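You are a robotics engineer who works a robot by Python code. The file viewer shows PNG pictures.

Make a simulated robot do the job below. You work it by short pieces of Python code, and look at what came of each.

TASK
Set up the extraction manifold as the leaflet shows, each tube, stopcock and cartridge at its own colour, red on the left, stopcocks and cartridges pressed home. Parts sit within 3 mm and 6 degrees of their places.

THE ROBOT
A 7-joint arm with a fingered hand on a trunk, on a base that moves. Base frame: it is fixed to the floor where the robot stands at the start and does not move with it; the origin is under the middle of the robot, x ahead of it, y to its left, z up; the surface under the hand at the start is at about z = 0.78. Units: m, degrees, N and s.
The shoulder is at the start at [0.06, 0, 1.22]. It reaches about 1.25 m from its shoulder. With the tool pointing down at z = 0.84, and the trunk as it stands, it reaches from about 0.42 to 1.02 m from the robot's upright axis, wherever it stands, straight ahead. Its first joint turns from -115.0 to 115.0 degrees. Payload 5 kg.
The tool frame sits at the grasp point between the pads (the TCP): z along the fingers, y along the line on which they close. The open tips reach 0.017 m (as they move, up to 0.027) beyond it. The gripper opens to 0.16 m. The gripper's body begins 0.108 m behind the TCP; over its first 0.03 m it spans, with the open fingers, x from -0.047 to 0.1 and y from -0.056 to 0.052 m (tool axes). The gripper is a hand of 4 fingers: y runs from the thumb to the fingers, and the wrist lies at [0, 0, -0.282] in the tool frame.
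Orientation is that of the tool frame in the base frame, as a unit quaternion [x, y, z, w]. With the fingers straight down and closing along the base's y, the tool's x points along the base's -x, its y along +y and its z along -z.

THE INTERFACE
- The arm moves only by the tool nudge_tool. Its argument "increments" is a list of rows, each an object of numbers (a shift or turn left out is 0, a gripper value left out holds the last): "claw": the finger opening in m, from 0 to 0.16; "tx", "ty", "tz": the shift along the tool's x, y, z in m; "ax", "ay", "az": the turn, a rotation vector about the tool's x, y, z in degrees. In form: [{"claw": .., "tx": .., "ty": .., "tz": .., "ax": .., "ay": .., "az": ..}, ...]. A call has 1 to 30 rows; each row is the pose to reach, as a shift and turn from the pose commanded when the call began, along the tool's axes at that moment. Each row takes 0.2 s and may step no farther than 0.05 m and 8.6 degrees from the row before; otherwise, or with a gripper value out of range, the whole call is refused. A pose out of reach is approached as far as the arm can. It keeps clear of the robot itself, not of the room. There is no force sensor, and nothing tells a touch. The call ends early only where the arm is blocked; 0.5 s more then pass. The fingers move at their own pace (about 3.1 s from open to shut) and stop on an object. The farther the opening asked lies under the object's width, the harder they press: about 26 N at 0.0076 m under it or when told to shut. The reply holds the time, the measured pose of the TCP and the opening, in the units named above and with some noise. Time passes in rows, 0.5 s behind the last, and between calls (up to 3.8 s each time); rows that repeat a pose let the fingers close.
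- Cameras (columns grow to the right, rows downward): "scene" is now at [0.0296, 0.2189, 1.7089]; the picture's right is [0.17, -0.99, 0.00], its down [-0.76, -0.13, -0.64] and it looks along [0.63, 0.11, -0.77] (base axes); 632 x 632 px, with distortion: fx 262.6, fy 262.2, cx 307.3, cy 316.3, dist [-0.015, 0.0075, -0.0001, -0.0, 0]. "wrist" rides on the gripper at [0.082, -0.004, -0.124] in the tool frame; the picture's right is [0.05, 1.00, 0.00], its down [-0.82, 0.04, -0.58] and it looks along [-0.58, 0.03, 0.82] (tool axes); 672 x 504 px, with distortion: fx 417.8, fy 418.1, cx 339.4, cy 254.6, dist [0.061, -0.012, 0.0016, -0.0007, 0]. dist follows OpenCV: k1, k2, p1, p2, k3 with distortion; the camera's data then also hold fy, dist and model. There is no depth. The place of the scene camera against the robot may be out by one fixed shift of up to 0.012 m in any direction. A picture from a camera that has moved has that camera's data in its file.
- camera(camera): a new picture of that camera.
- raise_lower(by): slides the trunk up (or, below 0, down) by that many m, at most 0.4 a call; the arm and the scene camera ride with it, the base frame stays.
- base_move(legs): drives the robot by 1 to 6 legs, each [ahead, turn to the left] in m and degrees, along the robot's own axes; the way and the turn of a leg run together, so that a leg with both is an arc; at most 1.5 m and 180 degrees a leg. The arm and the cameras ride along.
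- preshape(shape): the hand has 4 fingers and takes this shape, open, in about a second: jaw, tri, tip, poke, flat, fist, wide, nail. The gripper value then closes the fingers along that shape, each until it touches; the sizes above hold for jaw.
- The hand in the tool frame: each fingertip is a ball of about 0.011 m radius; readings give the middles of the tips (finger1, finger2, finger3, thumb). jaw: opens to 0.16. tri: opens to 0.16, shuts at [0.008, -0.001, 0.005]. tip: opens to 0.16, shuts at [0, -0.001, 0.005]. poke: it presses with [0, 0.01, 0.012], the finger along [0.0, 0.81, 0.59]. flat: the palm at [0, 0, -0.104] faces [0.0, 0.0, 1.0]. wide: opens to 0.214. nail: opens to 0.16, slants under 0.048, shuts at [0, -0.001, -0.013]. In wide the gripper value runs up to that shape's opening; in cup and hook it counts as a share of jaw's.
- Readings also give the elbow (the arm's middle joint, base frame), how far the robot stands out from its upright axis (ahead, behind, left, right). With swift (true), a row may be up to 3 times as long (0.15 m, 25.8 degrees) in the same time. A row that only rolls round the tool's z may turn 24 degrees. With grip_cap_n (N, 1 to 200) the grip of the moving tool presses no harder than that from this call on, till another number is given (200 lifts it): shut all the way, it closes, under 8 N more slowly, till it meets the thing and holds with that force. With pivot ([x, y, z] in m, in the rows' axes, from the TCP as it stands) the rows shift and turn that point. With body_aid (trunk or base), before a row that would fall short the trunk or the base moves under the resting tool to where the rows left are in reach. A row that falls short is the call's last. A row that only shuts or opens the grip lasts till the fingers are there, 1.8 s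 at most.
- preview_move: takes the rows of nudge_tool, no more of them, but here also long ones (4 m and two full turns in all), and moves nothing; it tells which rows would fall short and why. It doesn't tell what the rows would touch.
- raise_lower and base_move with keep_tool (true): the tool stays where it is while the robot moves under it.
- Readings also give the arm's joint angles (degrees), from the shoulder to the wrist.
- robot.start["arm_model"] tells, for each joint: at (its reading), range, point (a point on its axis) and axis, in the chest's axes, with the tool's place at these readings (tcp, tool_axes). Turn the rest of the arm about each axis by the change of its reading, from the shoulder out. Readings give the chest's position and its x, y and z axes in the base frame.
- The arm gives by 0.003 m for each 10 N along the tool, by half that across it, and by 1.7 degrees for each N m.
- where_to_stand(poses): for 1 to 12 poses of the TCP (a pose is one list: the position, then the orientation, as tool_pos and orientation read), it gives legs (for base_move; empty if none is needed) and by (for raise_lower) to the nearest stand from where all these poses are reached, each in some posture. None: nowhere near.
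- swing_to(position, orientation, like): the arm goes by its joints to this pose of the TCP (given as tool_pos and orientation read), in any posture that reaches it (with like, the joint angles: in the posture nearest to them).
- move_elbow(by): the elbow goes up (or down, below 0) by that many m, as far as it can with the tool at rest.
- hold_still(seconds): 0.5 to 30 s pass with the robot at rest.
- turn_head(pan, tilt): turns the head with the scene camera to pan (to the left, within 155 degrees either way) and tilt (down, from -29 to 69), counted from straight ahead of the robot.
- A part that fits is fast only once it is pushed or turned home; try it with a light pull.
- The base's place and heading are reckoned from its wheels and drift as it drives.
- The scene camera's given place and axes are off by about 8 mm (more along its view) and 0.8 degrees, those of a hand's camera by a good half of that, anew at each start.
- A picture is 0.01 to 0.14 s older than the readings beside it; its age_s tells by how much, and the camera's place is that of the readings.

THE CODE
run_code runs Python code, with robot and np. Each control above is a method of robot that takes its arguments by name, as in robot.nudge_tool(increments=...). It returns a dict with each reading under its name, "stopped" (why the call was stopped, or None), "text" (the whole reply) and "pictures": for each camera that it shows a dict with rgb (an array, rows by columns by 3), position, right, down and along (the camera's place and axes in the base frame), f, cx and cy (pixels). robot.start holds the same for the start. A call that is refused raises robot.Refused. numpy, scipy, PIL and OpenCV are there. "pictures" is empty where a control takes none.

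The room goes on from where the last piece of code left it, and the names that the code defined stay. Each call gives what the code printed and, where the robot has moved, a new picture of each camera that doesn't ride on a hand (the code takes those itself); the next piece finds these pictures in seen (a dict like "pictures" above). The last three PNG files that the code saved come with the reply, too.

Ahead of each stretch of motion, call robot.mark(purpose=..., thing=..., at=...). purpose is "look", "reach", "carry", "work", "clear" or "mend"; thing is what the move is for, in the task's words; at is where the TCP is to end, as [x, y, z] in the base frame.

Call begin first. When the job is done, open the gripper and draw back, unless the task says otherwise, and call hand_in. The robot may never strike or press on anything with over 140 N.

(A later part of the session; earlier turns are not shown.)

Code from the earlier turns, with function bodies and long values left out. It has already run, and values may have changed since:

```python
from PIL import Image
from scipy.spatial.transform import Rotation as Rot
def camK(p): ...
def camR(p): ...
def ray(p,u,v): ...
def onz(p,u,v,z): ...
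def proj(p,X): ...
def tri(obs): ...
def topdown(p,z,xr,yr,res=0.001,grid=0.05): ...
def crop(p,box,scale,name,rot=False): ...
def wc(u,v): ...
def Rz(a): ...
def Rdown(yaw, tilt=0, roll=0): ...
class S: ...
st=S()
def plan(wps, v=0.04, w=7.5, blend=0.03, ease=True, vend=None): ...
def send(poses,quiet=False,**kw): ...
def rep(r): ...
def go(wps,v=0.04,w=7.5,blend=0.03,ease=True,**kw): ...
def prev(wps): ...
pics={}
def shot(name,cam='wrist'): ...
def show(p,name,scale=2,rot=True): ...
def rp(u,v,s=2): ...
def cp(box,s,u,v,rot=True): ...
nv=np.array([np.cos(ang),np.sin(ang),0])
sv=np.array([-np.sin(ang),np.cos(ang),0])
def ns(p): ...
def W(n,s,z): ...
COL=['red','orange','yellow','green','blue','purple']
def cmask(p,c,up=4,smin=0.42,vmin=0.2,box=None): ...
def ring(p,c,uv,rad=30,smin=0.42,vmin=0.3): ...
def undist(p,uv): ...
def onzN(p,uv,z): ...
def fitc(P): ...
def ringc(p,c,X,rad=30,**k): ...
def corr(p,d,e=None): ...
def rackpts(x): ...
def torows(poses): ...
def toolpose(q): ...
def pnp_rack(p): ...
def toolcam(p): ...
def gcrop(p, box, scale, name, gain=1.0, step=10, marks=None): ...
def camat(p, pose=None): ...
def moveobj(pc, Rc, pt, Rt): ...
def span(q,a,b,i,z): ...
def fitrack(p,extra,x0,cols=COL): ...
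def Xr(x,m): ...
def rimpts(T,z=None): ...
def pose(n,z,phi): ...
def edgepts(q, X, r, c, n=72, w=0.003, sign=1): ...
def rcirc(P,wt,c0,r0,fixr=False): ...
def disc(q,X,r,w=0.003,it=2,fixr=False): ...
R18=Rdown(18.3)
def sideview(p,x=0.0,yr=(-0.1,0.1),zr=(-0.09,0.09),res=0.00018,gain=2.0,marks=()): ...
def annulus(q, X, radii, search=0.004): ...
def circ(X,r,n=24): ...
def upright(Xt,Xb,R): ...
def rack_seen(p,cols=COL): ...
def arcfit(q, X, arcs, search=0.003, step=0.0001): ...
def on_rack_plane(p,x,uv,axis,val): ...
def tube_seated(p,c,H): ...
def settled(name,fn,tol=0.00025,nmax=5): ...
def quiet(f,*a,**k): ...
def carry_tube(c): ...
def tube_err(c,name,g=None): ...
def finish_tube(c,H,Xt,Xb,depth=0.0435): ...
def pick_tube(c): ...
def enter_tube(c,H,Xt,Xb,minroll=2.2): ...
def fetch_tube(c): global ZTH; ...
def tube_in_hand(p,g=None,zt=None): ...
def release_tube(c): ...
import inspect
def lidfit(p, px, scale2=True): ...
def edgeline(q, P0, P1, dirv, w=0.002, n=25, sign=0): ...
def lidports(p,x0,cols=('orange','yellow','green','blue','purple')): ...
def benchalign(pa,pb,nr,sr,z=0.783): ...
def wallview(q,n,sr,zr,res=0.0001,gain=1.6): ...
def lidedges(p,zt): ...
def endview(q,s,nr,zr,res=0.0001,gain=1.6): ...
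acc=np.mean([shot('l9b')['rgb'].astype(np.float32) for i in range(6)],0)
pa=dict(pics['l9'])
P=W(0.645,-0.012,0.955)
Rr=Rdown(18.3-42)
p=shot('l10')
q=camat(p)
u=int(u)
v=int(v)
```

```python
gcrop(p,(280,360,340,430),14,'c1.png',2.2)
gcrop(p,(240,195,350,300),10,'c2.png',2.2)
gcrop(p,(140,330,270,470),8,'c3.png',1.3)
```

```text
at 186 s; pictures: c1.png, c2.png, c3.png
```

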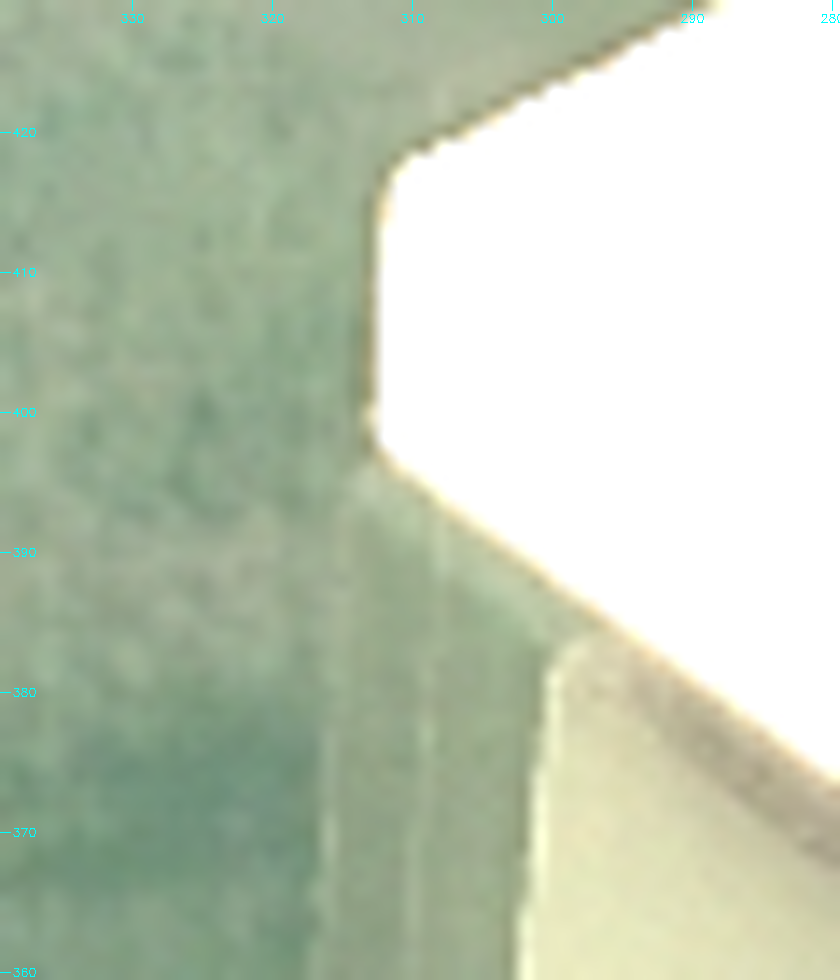

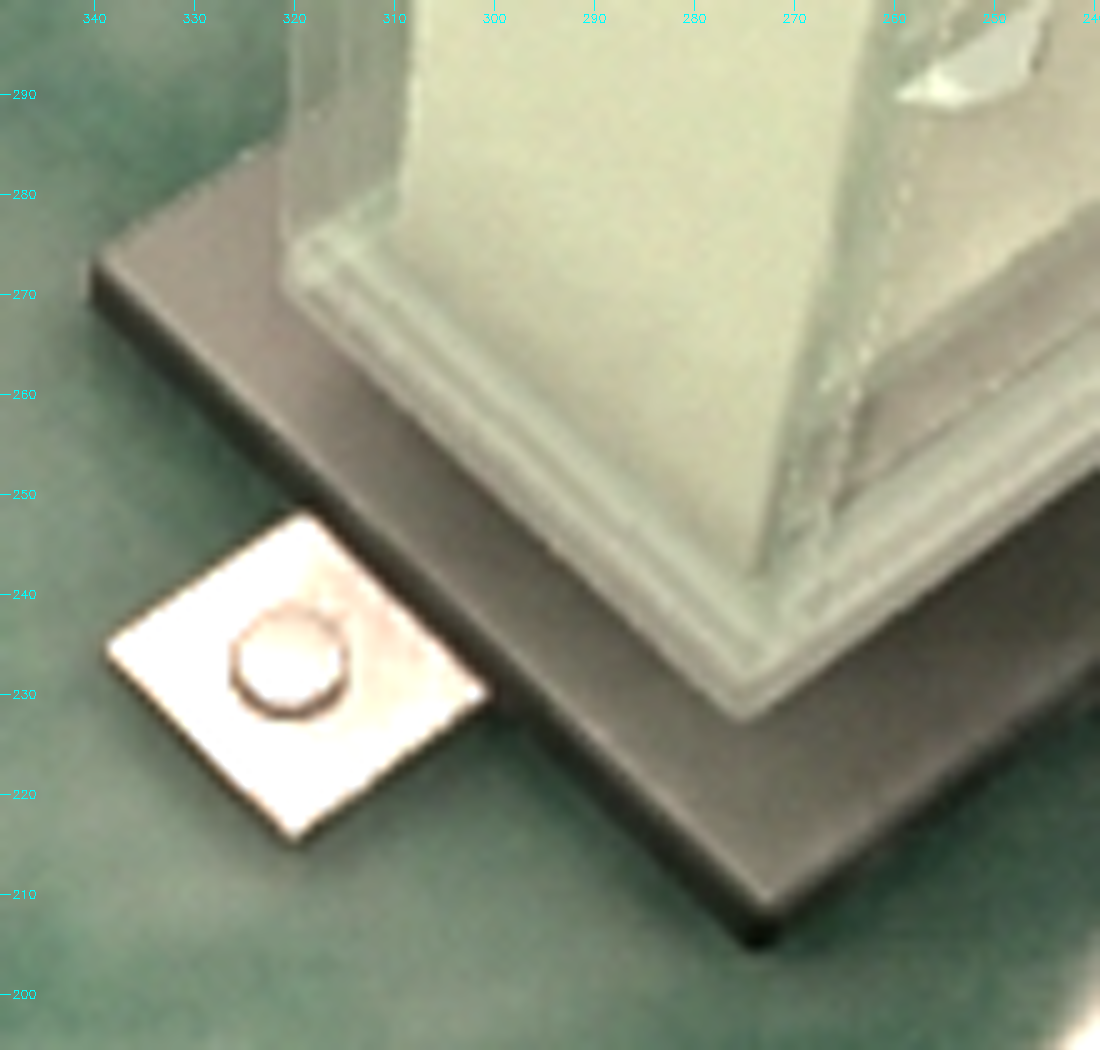

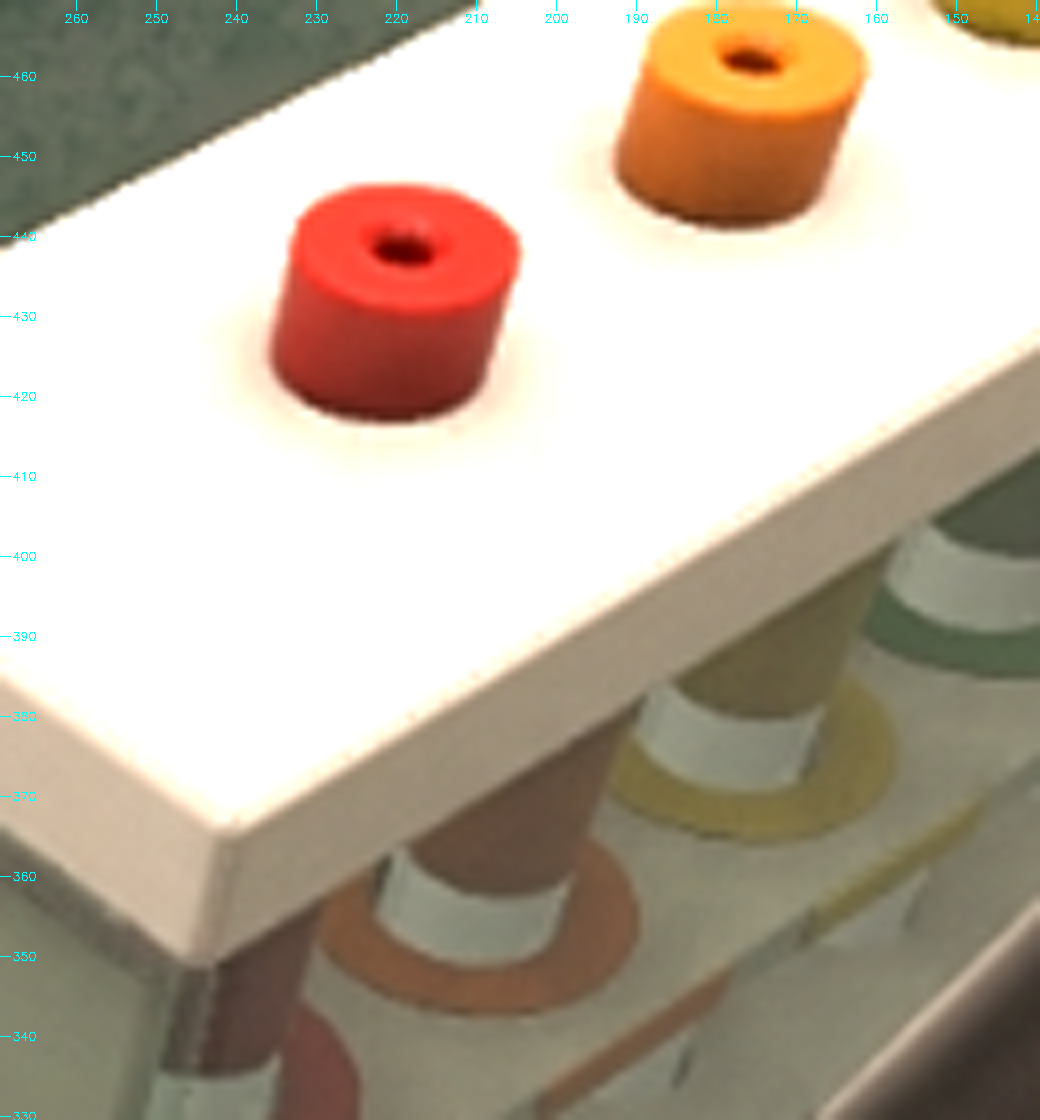

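```python
S=shot('s_sc','scene')
Image.fromarray(S['rgb'][395:500,250:440]).resize((1330,735),Image.BICUBIC).save('c1.png')
# cartridge flanges from the two wrist views
for nm,pts in [('l9',{'green':(753,761),'blue':(772,972)}),('l10',{'green':(524,672),'blue':(369,798),'orange':(177,953)})]:
    q=camat(pics[nm])
    for c,(u,v) in pts.items(): print(nm,c,ns(onz(q,*rp(u,v),0.865)))
print(tri([(camat(pics['l9']),*rp(753,761)),(camat(pics['l10']),*rp(524,672))]))
print(ns(tri([(camat(pics['l9']),*rp(753,761)),(camat(pics['l10']),*rp(524,672))])[0]),ns(tri([(camat(pics['l9']),*rp(772,972)),(camat(pics['l10']),*rp(369,798))])[0]))
```

```text
l9 green [0.6811 0.0098 0.865 ]
l9 blue [0.6779 0.0553 0.865 ]
l10 green [0.6784 0.0084 0.865 ]
l10 blue [0.6749 0.0558 0.865 ]
l10 orange [0.6716 0.103  0.865 ]
(array([0.64382733, 0.22119511, 0.859748  ]), [array([0.1, 0.4]), array([ 0.2, -0.3])])
[0.6807 0.0079 0.8597] [0.6772 0.0555 0.8604]
at 186 s; pictures: c1.png
```

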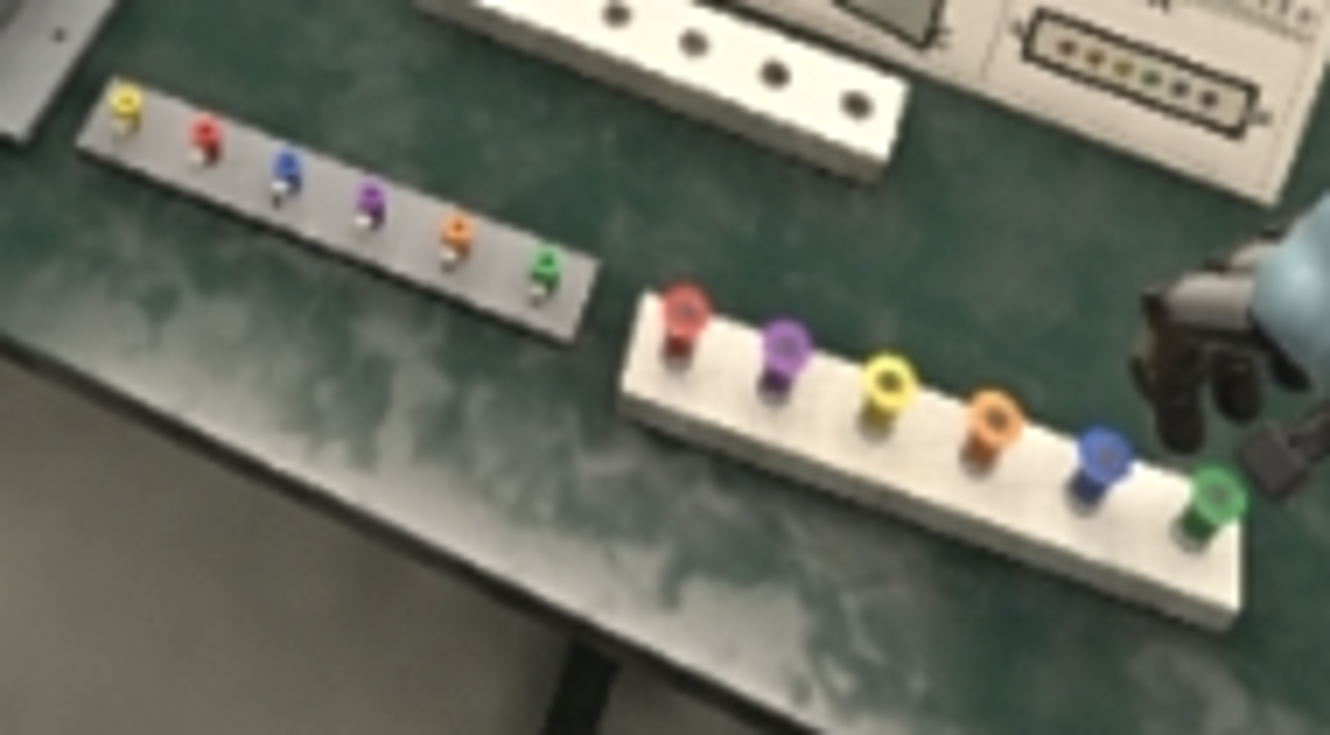

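```python
f7=lambda u,v:(250+(u+0.5)/7-0.5,395+(v+0.5)/7-0.5)
cg=onz(S,*f7(1219,494),0.861); cb=onz(S,*f7(1106,455),0.861)
off=W(0.6807,0.0082,0.861)-cg; print(ns(off),ns(W(0.6772,0.0555,0.861)-cb))
for c,uv in dict(red=(686,310),purple=(787,346),yellow=(889,381),orange=(996,418)).items(): print('cart',c,ns(onz(S,*f7(*uv),0.861)+off))
for c,uv in dict(yellow=(127,98),red=(207,128),blue=(288,163),purple=(372,197),orange=(458,228),green=(546,261)).items(): print('cock',c,ns(onz(S,*f7(*uv),0.815)+off))
for uv in [(80,143),(115,78),(597,264),(572,337)]: print(ns(onz(S,*f7(*uv),0.792)+off))
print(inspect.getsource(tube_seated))
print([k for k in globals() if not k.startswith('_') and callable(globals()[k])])
```

```text
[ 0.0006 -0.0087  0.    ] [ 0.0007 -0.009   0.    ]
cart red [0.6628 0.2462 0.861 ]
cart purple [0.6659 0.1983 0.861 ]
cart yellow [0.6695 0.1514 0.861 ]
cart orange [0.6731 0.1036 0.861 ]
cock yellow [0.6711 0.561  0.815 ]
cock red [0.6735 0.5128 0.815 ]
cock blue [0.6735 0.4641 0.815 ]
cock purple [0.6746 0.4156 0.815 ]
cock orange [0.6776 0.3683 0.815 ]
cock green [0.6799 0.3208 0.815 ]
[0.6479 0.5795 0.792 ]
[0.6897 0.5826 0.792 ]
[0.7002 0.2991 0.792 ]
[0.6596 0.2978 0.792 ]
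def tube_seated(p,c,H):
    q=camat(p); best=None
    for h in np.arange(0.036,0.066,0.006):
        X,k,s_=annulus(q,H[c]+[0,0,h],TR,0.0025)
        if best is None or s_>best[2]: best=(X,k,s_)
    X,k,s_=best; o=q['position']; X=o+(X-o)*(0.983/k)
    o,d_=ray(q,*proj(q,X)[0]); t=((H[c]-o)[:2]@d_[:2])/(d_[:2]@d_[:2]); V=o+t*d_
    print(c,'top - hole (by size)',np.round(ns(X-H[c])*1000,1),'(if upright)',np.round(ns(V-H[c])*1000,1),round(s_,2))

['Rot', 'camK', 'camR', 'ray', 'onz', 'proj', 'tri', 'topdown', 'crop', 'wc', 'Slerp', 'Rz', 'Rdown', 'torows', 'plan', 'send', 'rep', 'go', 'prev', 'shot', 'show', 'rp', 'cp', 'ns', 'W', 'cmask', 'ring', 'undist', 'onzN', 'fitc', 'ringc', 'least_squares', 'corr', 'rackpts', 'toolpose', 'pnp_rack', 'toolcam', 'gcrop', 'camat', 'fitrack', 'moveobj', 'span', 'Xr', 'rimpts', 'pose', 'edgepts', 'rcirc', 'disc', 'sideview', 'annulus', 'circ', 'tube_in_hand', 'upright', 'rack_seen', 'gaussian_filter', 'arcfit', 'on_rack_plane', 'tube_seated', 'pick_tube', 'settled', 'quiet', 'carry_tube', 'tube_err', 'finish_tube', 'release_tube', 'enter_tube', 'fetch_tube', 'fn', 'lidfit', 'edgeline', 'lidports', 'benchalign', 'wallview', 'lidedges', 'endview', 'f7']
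at 186 s; pictures: none, as the robot has not moved
```

```python
robot.mark(purpose='reach',thing='red stopcock',at=list(W(0.6735,0.513,0.815)))
r=robot.preshape(shape='tip'); st.claw=0.16; print(r['text'])
go([(W(0.665,0.25,0.945),Rdown(18.3-15),0.09),(W(0.6735,0.47,0.92),R18,0.04),(W(0.6735,0.513,0.885),R18,0.03,0.025)],v=0.042)
p=shot('sc1'); p=shot('sc1'); show(p,'sc1.png')
```

```text
t: 187.2
tool_pos: [0.6139, 0.1912, 0.9534]
orientation: [0.208, 0.978, 0.0, 0.003]
width: 0.1595
shape: tip
fingertips: [[0.0297, 0.1187, -0.0102], [-0.0003, 0.0893, 0.0067], [-0.0308, 0.1201, -0.011], [-0.0008, -0.0895, 0.0061]]
joint angles: [-29.2, 23.3, -27.0, 144.6, 36.0, 17.5, -79.2]
elbow: [0.4421, 0.2069, 1.662]
trunk travel left (down, up): [-0.575, 0.415]
robot x, y, heading: [0.2052, 0.0339, 17.5]
stands out: [0.555, 0.31, 0.368, 0.35]
chest position: [0.2076, 0.0325, 1.2208]
chest axes: [[0.9536, 0.301, -0.0001], [-0.301, 0.9536, -0.0001], [0.0, 0.0001, 1.0]]
head pan, tilt: [25.1, 40.1]
t 190.9 pos [0.4768, 0.6987, 0.8838] err mm [-1.6  0.2 -1.2] deg [ 0.02 -0.11  0.  ] w 0.0307 j [-69.0, 48.8, -19.9, 100.1, 26.1, 35.5, -57.0]
at 191 s; pictures: scene, sc1.png
```

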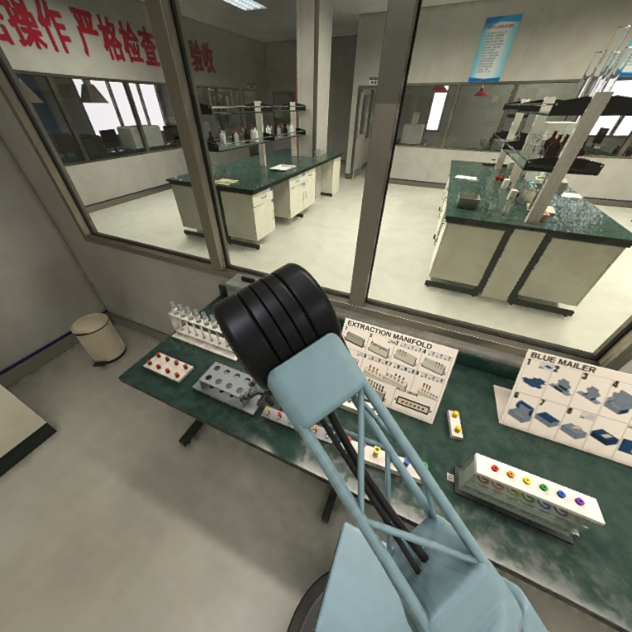

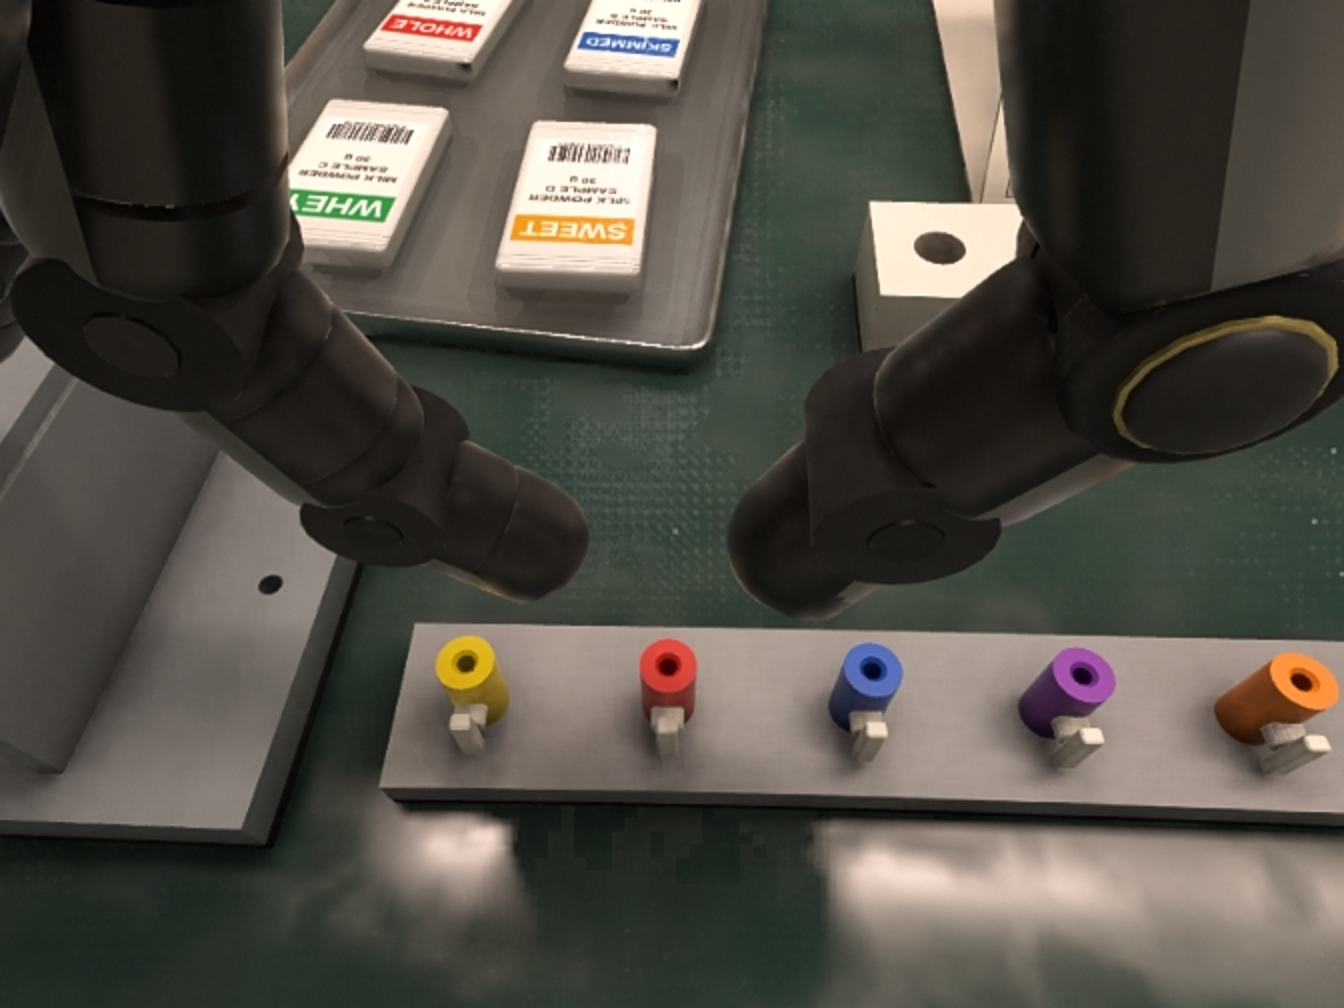

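```python
p=pics['sc1']; q=camat(p)
gcrop(p,(0,100,170,200),8,'c1.png',1.3)
gcrop(p,(290,110,470,200),7,'c2.png',1.3)
SP={'yellow':(466,661),'red':(668,665),'blue':(872,669),'purple':(1083,674),'orange':(1302,680)}
for z in [0.815,0.82,0.825]:
    print(z)
    for c,uv in SP.items():
        X=onz(q,*rp(*uv),z); X2,k,s_=annulus(q,X,[0.0065],0.0015); print(' ',c,ns(X),ns(X2),round(k*0.0065,5),round(s_,2))
for uv in [(415,624),(382,788),(243,830),(268,846),(57,771),(220,452),(0,740),(0,490),(78,380)]:
    print(uv,ns(onz(q,*rp(*uv),0.783)),ns(onz(q,*rp(*uv),0.793)))
S=shot('s_sc','scene'); Image.fromarray(S['rgb'][345:425,180:285]).resize((1260,960),Image.BICUBIC).save('c3.png')
```

```text
0.815
  yellow [0.6784 0.5611 0.815 ] [0.6779 0.5613 0.815 ] 0.00679 0.68
  red [0.6797 0.5114 0.815 ] [0.6797 0.5114 0.815 ] 0.007 0.71
  blue [0.6814 0.4616 0.815 ] [0.6813 0.4614 0.815 ] 0.00702 0.74
  purple [0.683  0.4115 0.815 ] [0.683  0.4114 0.815 ] 0.00703 0.73
  orange [0.6846 0.3616 0.815 ] [0.6845 0.3614 0.815 ] 0.00701 0.75
0.82
  yellow [0.6762 0.5597 0.82  ] [0.6757 0.5599 0.82  ] 0.00661 0.69
  red [0.6775 0.5113 0.82  ] [0.6775 0.5113 0.82  ] 0.00682 0.72
  blue [0.6791 0.4628 0.82  ] [0.6791 0.4626 0.82  ] 0.00685 0.74
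  purple [0.6807 0.414  0.82  ] [0.6807 0.4139 0.82  ] 0.00685 0.73
  orange [0.6823 0.3654 0.82  ] [0.6822 0.3652 0.82  ] 0.00681 0.76
0.825
  yellow [0.674  0.5583 0.825 ] [0.6735 0.5585 0.825 ] 0.00644 0.69
  red [0.6753 0.5112 0.825 ] [0.6753 0.5112 0.825 ] 0.00664 0.73
  blue [0.6768 0.464  0.825 ] [0.6768 0.4638 0.825 ] 0.00665 0.75
  purple [0.6784 0.4165 0.825 ] [0.6784 0.4164 0.825 ] 0.00667 0.74
  orange [0.6799 0.3692 0.825 ] [0.6798 0.369  0.825 ] 0.00663 0.76
(415, 624) [0.7033 0.5873 0.783 ] [0.6985 0.5837 0.793 ]
(382, 788) [0.6562 0.585  0.783 ] [0.6534 0.5815 0.793 ]
(243, 830) [0.6446 0.617  0.783 ] [0.6424 0.6121 0.793 ]
(268, 846) [0.6411 0.6095 0.783 ] [0.639 0.605 0.793]
(57, 771) [0.6574 0.6697 0.783 ] [0.6546 0.6624 0.793 ]
(220, 452) [0.7638 0.6665 0.783 ] [0.7563 0.6594 0.793 ]
(0, 740) [0.6649 0.6882 0.783 ] [0.6618 0.6801 0.793 ]
(0, 490) [0.7447 0.7293 0.783 ] [0.738  0.7194 0.793 ]
(78, 380) [0.7931 0.7266 0.783 ] [0.7842 0.7168 0.793 ]
at 191 s; pictures: c1.png, c2.png, c3.png
```

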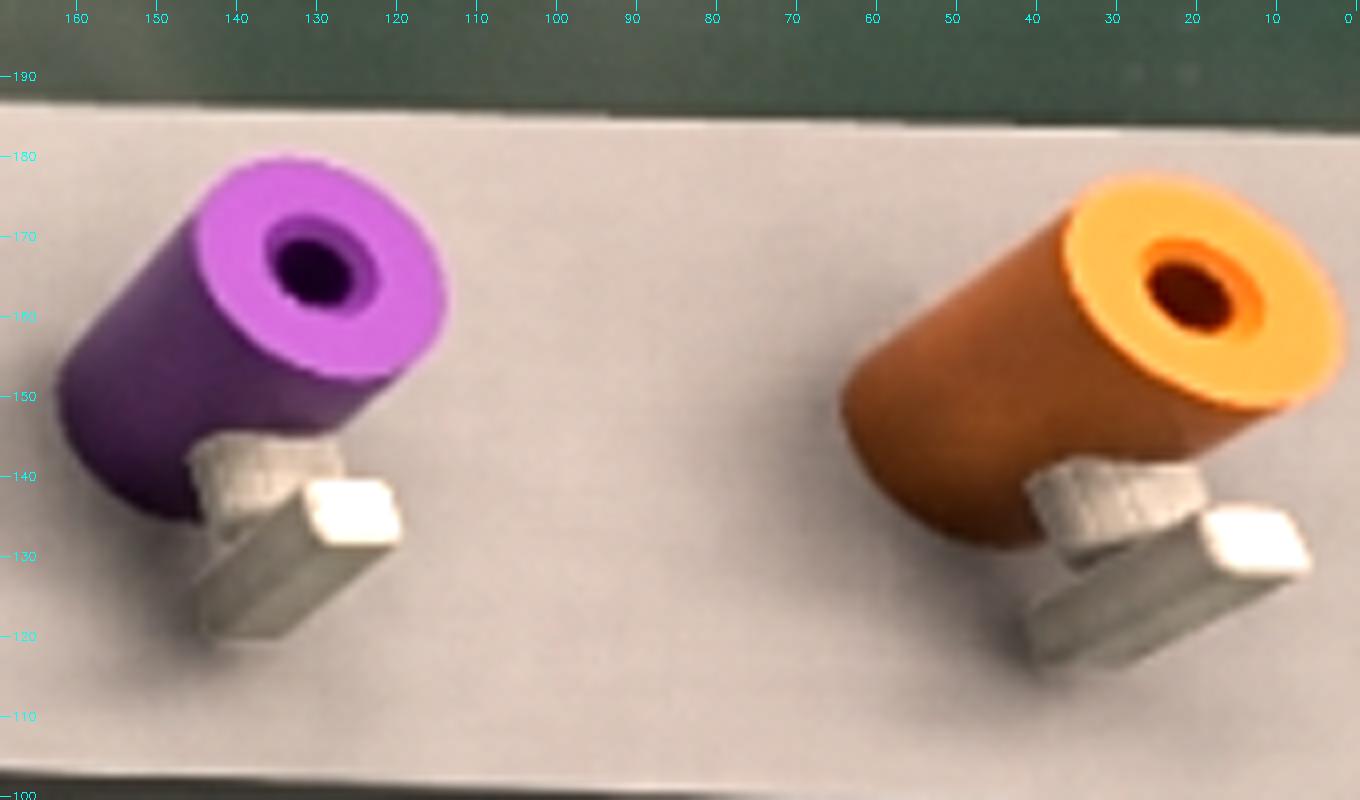

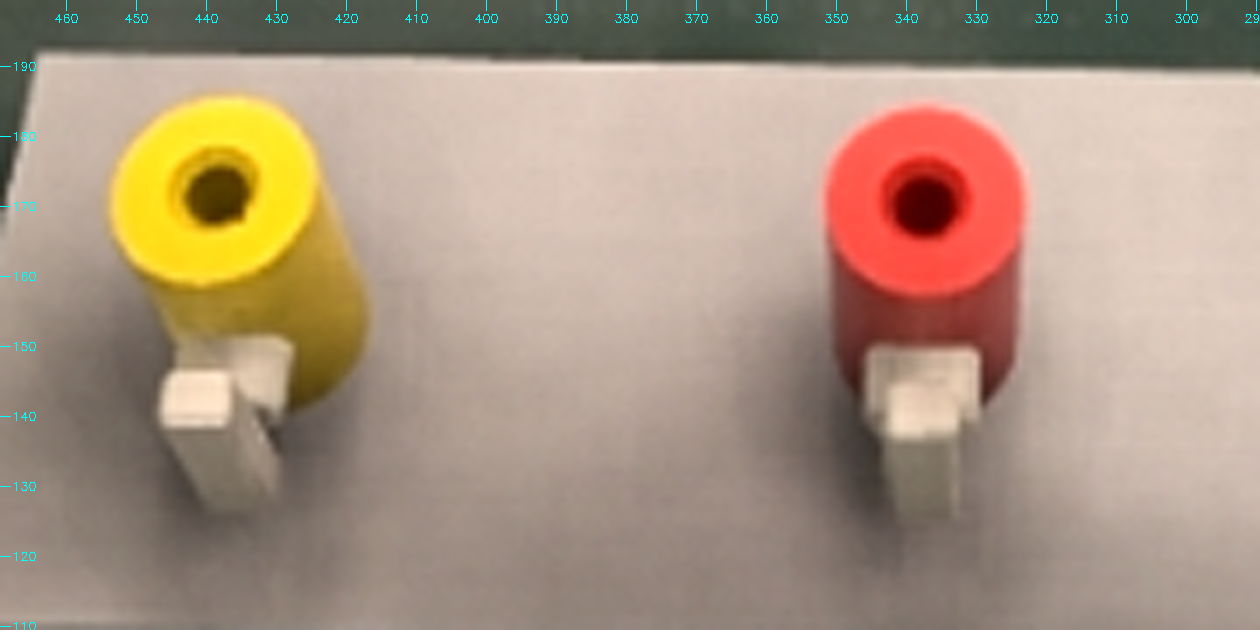

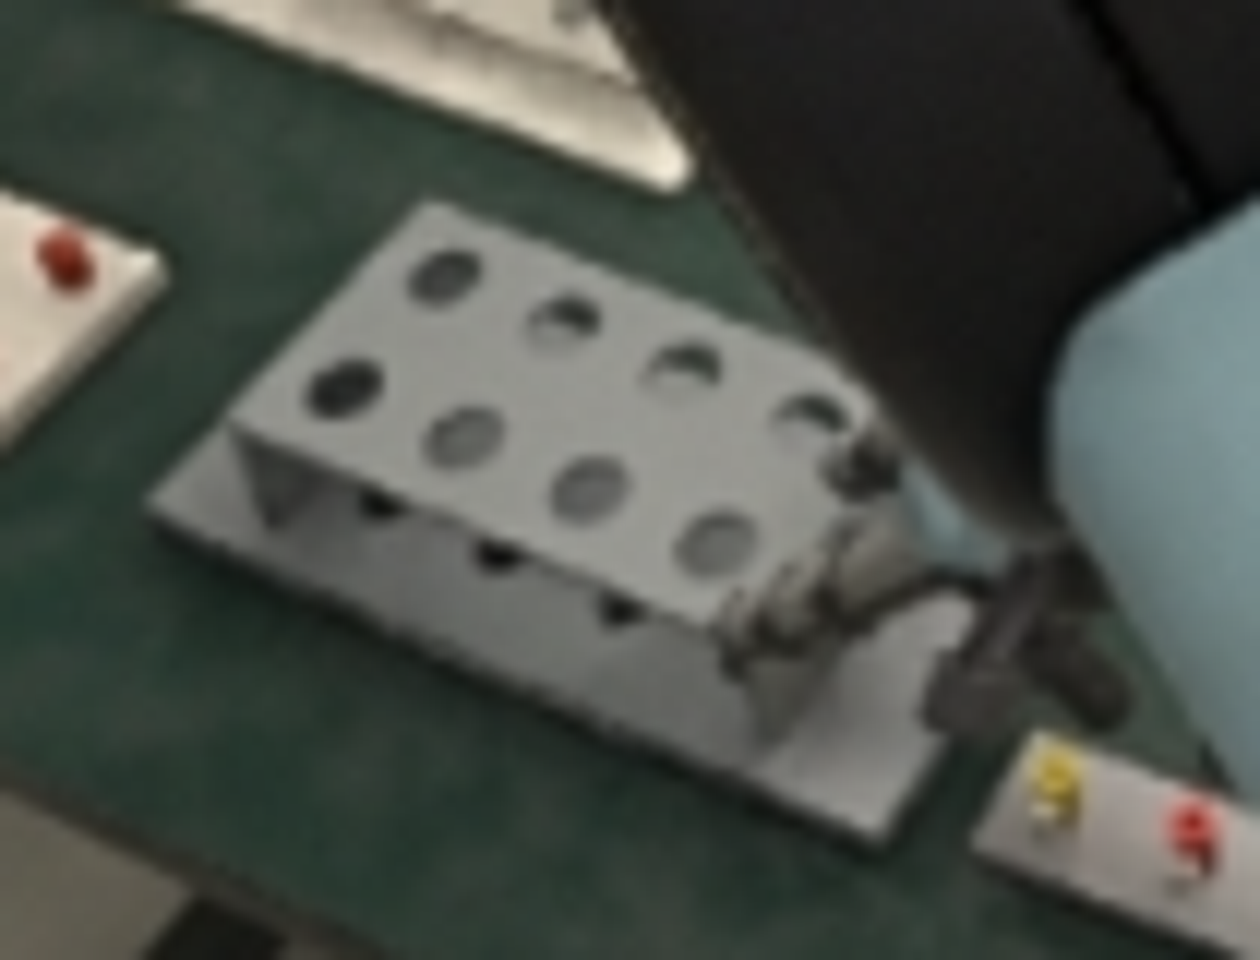

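```python
ZS=0.8238
CK={}
for c,uv in SP.items():
    X=onz(q,*rp(*uv),ZS); X2,k,s_=annulus(q,X,[0.0067,0.003],0.0012); CK[c]=X2; print(c,ns(X2),round(k,3))
o=CK['orange']; 
def near_plane(q,u,v,P0,nrm):
    a,d=ray(q,u,v); return a+d*((P0-a)@nrm)/(d@nrm)
hs=Rz(1.8).apply(sv); hn=Rz(1.8).apply(nv)
def loc(X,o): d=X-o; return np.round(np.array([d@hn,d@hs,d[2]])*1000,1)
b=(0,100,170,200)
for c,pts in [('orange',dict(levtop=(1252,540),base_l=(840,402),lev_bot_nl=(1035,662),lev_top_nl=(1222,572))),('purple',dict(levtop=(352,511),lev_bot_nl=(205,637),lev_top_nl=(318,544)))]:
    for nm,uv in pts.items():
        off=0.002 if 'nl' in nm else 0
        print(c,nm,loc(near_plane(q,*cp(b,8,*uv),CK[c]+hs*off,hs),CK[c]))
for h in [0.024,0.026,0.028,0.03]:
    mk=np.vstack([proj(q,circ(CK[c]-[0,0,h],0.0067)) for c in ['orange','purple']]) if False else None
for c in ['orange','purple','blue','yellow']:
    res=[]
    for h in np.arange(0.018,0.034,0.0005):
        a0=18.3+(100 if c!='yellow' else 200); X,s_=arcfit(q,CK[c]-[0,0,h],[(0.0067,0,a0,a0+60,0)],0.0001); res.append((round(s_,1),round(h,4)))
    print(c,sorted(res)[::-1][:6])
```

```text
yellow [0.6744 0.559  0.8238] 1.008
red [0.676  0.5113 0.8238] 0.993
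blue [0.6775 0.4635 0.8238] 1.002
purple [0.679  0.4157 0.8238] 1.003
orange [0.6806 0.3679 0.8238] 1.012
orange levtop [-12.7   0.   -4.6]
orange base_l [  6.3   0.  -33.5]
orange lev_bot_nl [-14.    2.  -22.4]
orange lev_top_nl [-14.4   2.   -5. ]
purple levtop [-12.8  -0.   -4.5]
purple lev_bot_nl [-14.4   2.  -22.1]
purple lev_top_nl [-14.4   2.   -5.3]
orange [(np.float64(12.0), np.float64(0.025)), (np.float64(12.0), np.float64(0.0245)), (np.float64(12.0), np.float64(0.024)), (np.float64(12.0), np.float64(0.0235)), (np.float64(11.8), np.float64(0.023)), (np.float64(8.8), np.float64(0.0255))]
purple [(np.float64(12.0), np.float64(0.025)), (np.float64(12.0), np.float64(0.0245)), (np.float64(12.0), np.float64(0.024)), (np.float64(12.0), np.float64(0.0235)), (np.float64(12.0), np.float64(0.023)), (np.float64(11.7), np.float64(0.0255))]
blue [(np.float64(12.0), np.float64(0.0255)), (np.float64(12.0), np.float64(0.025)), (np.float64(12.0), np.float64(0.0245)), (np.float64(12.0), np.float64(0.024)), (np.float64(12.0), np.float64(0.0235)), (np.float64(11.8), np.float64(0.023))]
yellow [(np.float64(12.0), np.float64(0.025)), (np.float64(12.0), np.float64(0.0245)), (np.float64(11.9), np.float64(0.0255)), (np.float64(11.9), np.float64(0.024)), (np.float64(11.8), np.float64(0.0235)), (np.float64(11.2), np.float64(0.023))]
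at 191 s; pictures: none, as the robot has not moved
```

```python
CK['green']=CK['orange']+(CK['orange']-CK['red'])/3
ROLL=Rot.from_rotvec([-2.0,0,0],degrees=True)
RSp=Rdown(18.3+1.8-32)*ROLL; RSt=Rdown(18.3-0.3-32)*ROLL
GT=np.array([0,-0.0003,-0.0005])   # where the top of the part is to lie in the tool frame
tgt=CK['red']-RSp.apply(GT)
go([(tgt+[0,0,0.024],RSp,0.022)],v=0.015)
out={}
def fn(p): out['a']=annulus(camat(p),CK['red'],[0.0067,0.003],0.004); print(' ',ns(out['a'][0]),round(out['a'][1],3)); return out['a'][0]
p,X=settled('sc2',fn,0.0003); show(p,'a.png')
q=camat(p)
for c in ['yellow','blue']:
    X2,k,s_=annulus(q,CK[c],[0.0067,0.003],0.004); print(c,ns(X2),round(k,3),round(s_,2))
```

```text
t 192.6 pos [0.4816, 0.6984, 0.8469] err mm [ 0.2  0.4 -0.4] deg [-0.38  0.02 -0.28] w 0.0221 j [-71.7, 53.0, -24.2, 100.5, 37.3, 32.9, -35.7]
  [0.6739 0.5128 0.8238] 0.991
  [0.6739 0.5127 0.8238] 0.991
yellow [0.6722 0.5601 0.8238] 1.002 1.65
blue [0.6744 0.4603 0.8238] 1.015 0.45
at 193 s; pictures: scene, a.png
```

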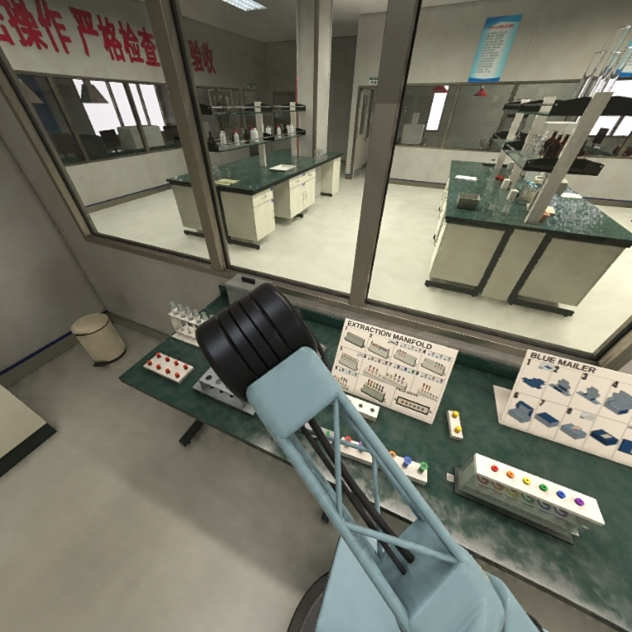

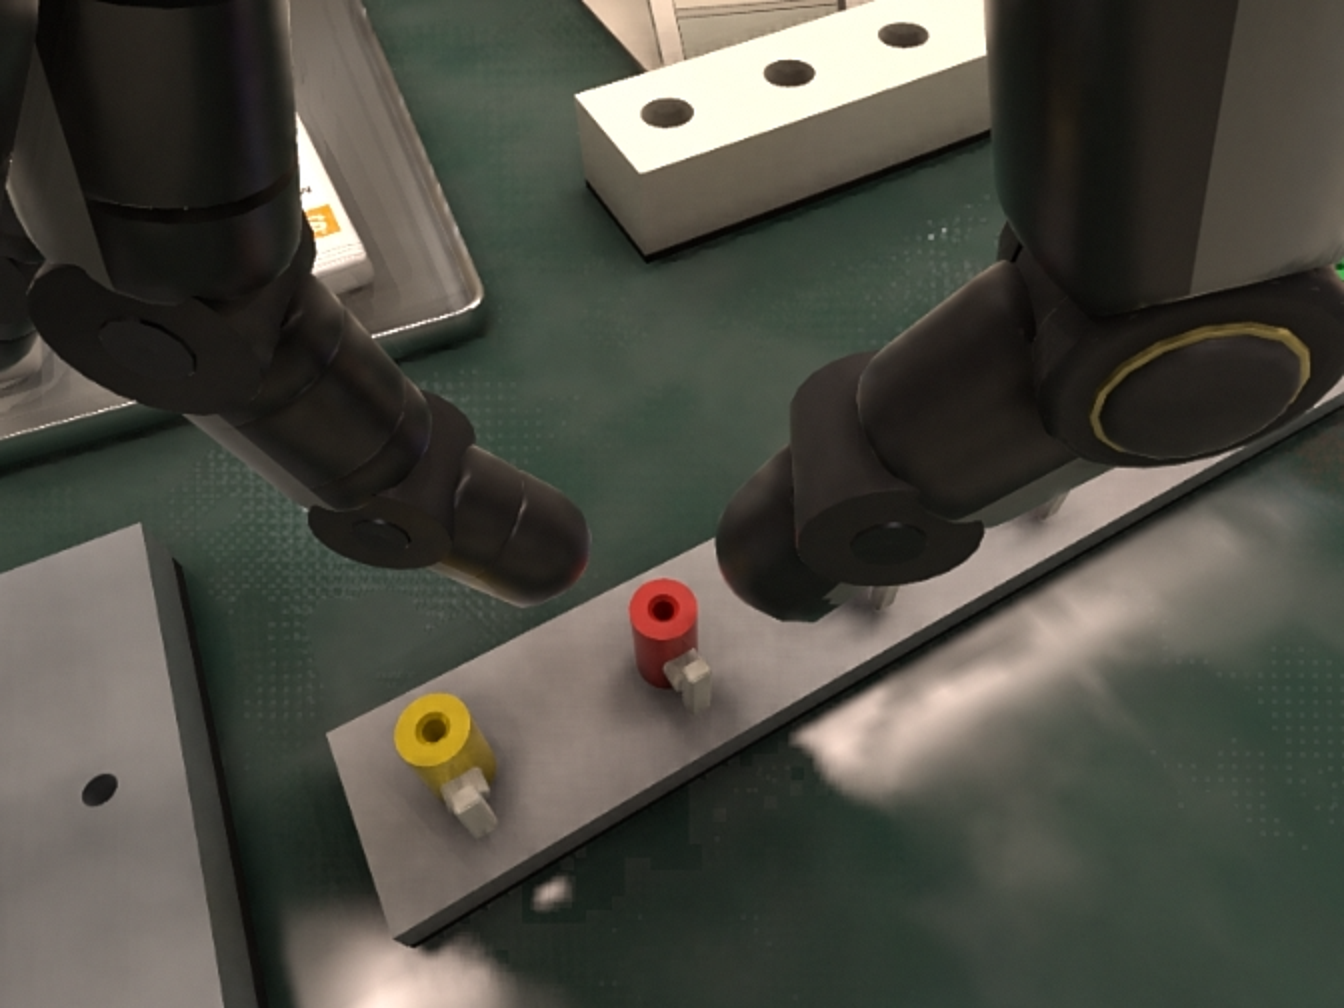

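```python
X=onz(q,*proj(q,X)[0],0.8228); print(ns(X))
tgt=X-RSp.apply(GT)
send([(tgt+[0,0,0.016],RSp,None),(tgt+[0,0,0.007],RSp,None),(tgt+[0,0,0.002],RSp,None),(tgt,RSp,None)])
p=shot('sc3'); p=shot('sc3'); print(annulus(toolcam(p),GT,[0.0067,0.003],0.004)); gcrop(p,(240,170,440,320),6,'a.png',1.3)
```

```text
[0.6743 0.5125 0.8228]
t 193.7 pos [0.4792, 0.6999, 0.8217] err mm [-0.2  1.2 -0.6] deg [-0.16 -0.01 -0.05] w 0.0224 j [-70.7, 54.9, -22.4, 100.1, 37.9, 30.7, -36.3]
(array([-0.00052663,  0.00040919, -0.0005    ]), np.float64(0.999132090980093), np.float64(1.721339131424645))
at 194 s; pictures: scene, a.png
```

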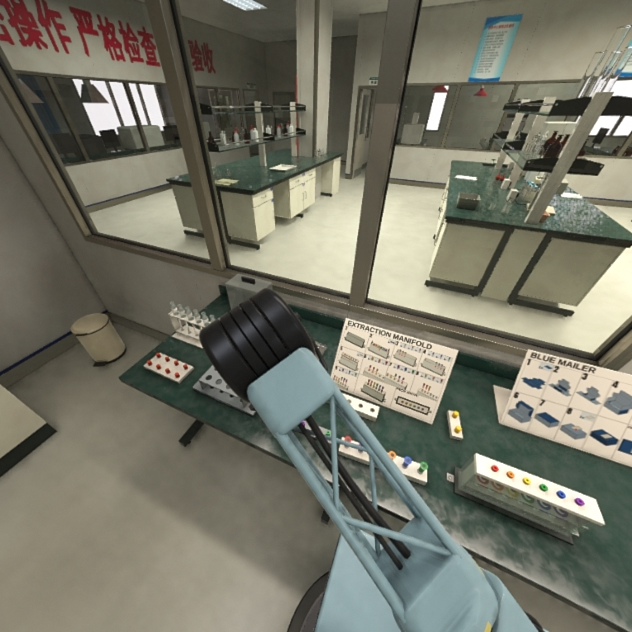

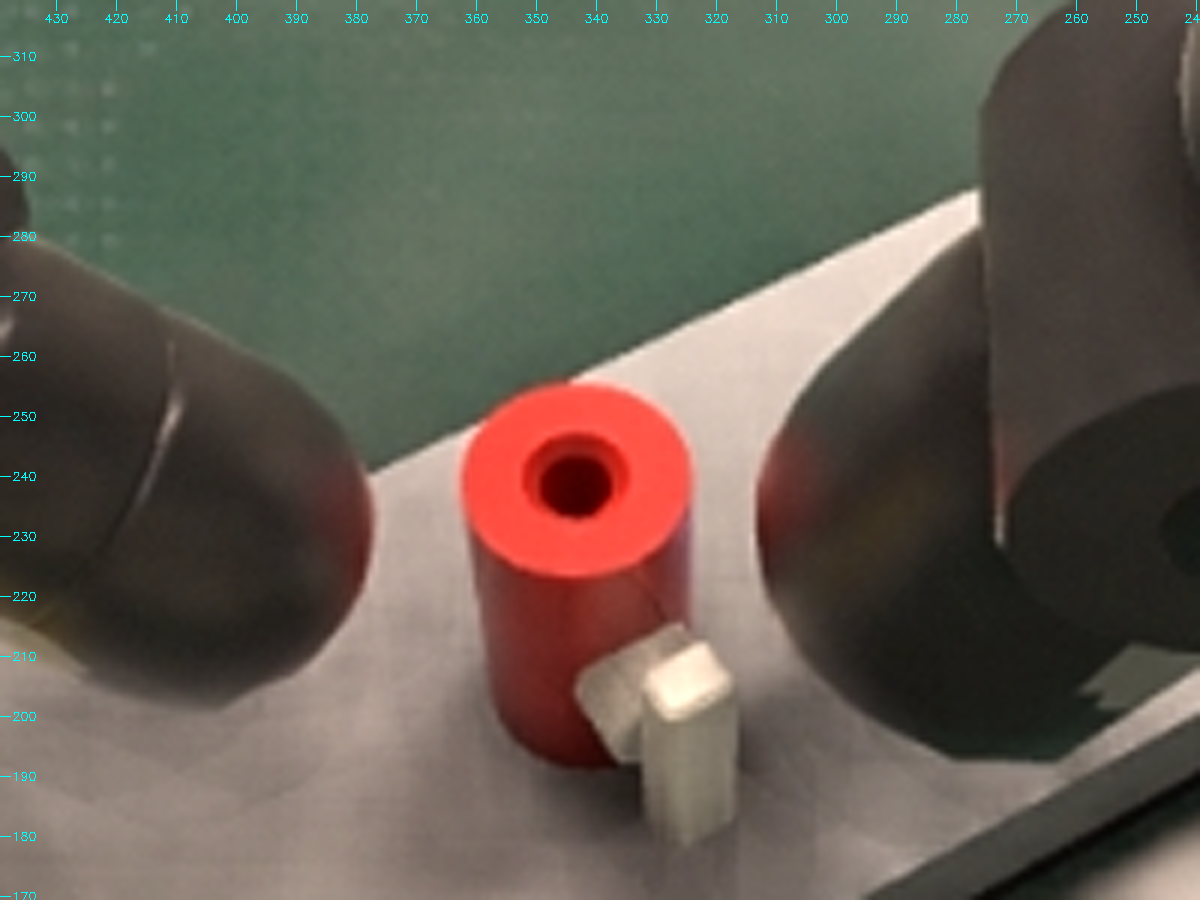

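```python
r=send([(st.p,st.R,0.004)],grip_cap_n=8); print(r['fingertips'])
p=shot('sc4'); print(annulus(toolcam(p),GT,[0.0067,0.003],0.004)); gcrop(p,(240,170,440,320),6,'a.png',1.3)
```

```text
t 195.0 pos [0.4791, 0.6998, 0.8219] err mm [-0.3  1.1 -0.4] deg [-0.04 -0.02 -0.05] w 0.0107 j [-70.7, 54.9, -22.4, 100.2, 37.9, 30.7, -36.3]
[[0.0299, 0.1132, -0.0057], [0.0, 0.0147, 0.0059], [-0.0293, 0.1101, -0.0023], [0.0003, -0.0171, 0.0035]]
(array([-0.00157066,  0.00103015, -0.0005    ]), np.float64(1.013290178608326), np.float64(1.5589923216780206))
at 195 s; pictures: scene, a.png
```

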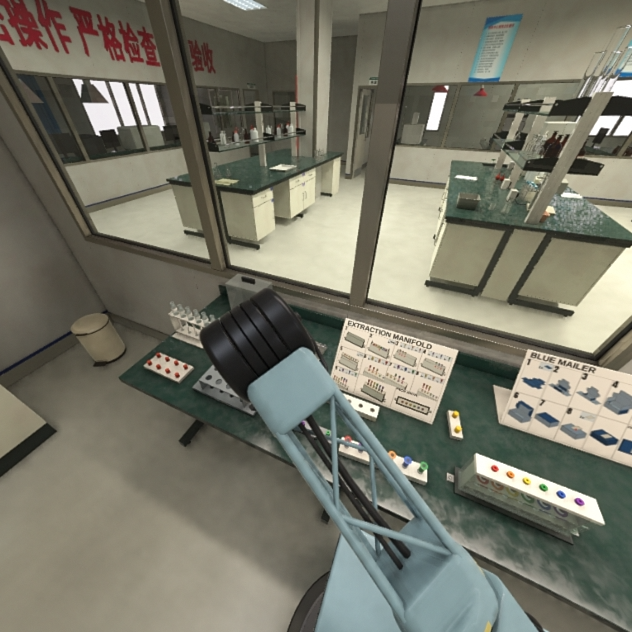

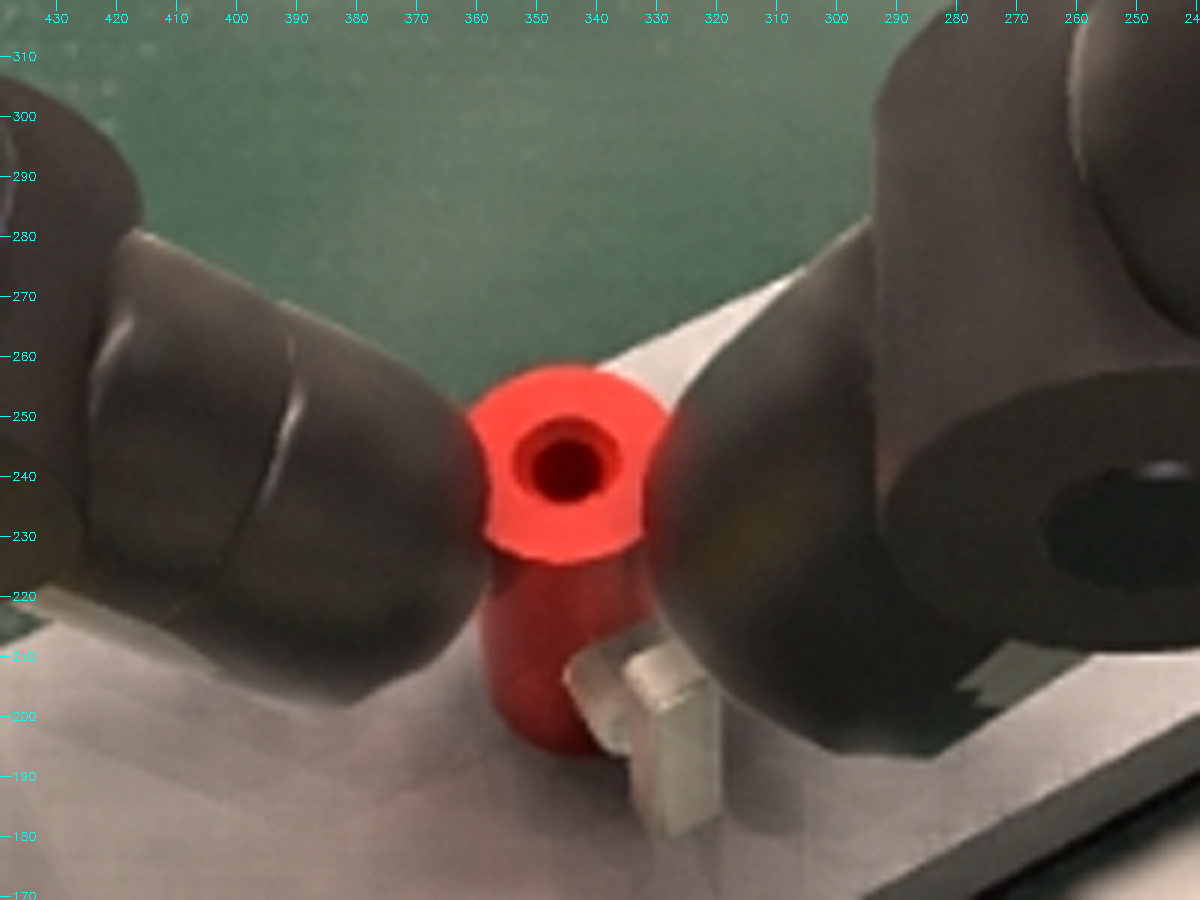

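```python
lv=Rz(-0.35).apply(sv)
PORT={c:W(0.7114,-0.2545,0.9392)+lv*(2.5-i)*0.0381 for i,c in enumerate(COL)}
TIP0=np.array([-0.0005,0.0,0.030])
hov=PORT['red']+[0,0,0.009]-RSt.apply(TIP0)
robot.mark(purpose='carry',thing='red stopcock',at=list(hov-[0,0,0.017]))
p0=st.p.copy()
go([(p0+[0,0,0.022],RSp,None,0.012),(p0+W(0.005,-0.06,0.085),RSp,None),(W(0.705,-0.02,0.995),RSt,None),(hov+[0,0,0.012],RSt,None),(hov,RSt,None,0.008)],v=0.046,blend=0.03,grip_cap_n=20)
print(st.last['fingertips'])
p=shot('sc5'); p=shot('sc5'); show(p,'a.png'); gcrop(p,(240,120,440,290),6,'b.png',1.1)
```

```text
t 199.5 pos [0.7221, 0.072, 0.9799] err mm [-3.1  0.5  1.7] deg [0.08 0.   0.22] w 0.0107 j [-9.3, 24.9, -29.0, 133.8, 31.7, 27.2, -104.7]
[[0.0301, 0.0954, 0.004], [0.0002, 0.0143, 0.0043], [-0.0298, 0.0961, 0.0044], [0.0001, -0.0148, 0.0025]]
at 200 s; pictures: scene, a.png, b.png
```

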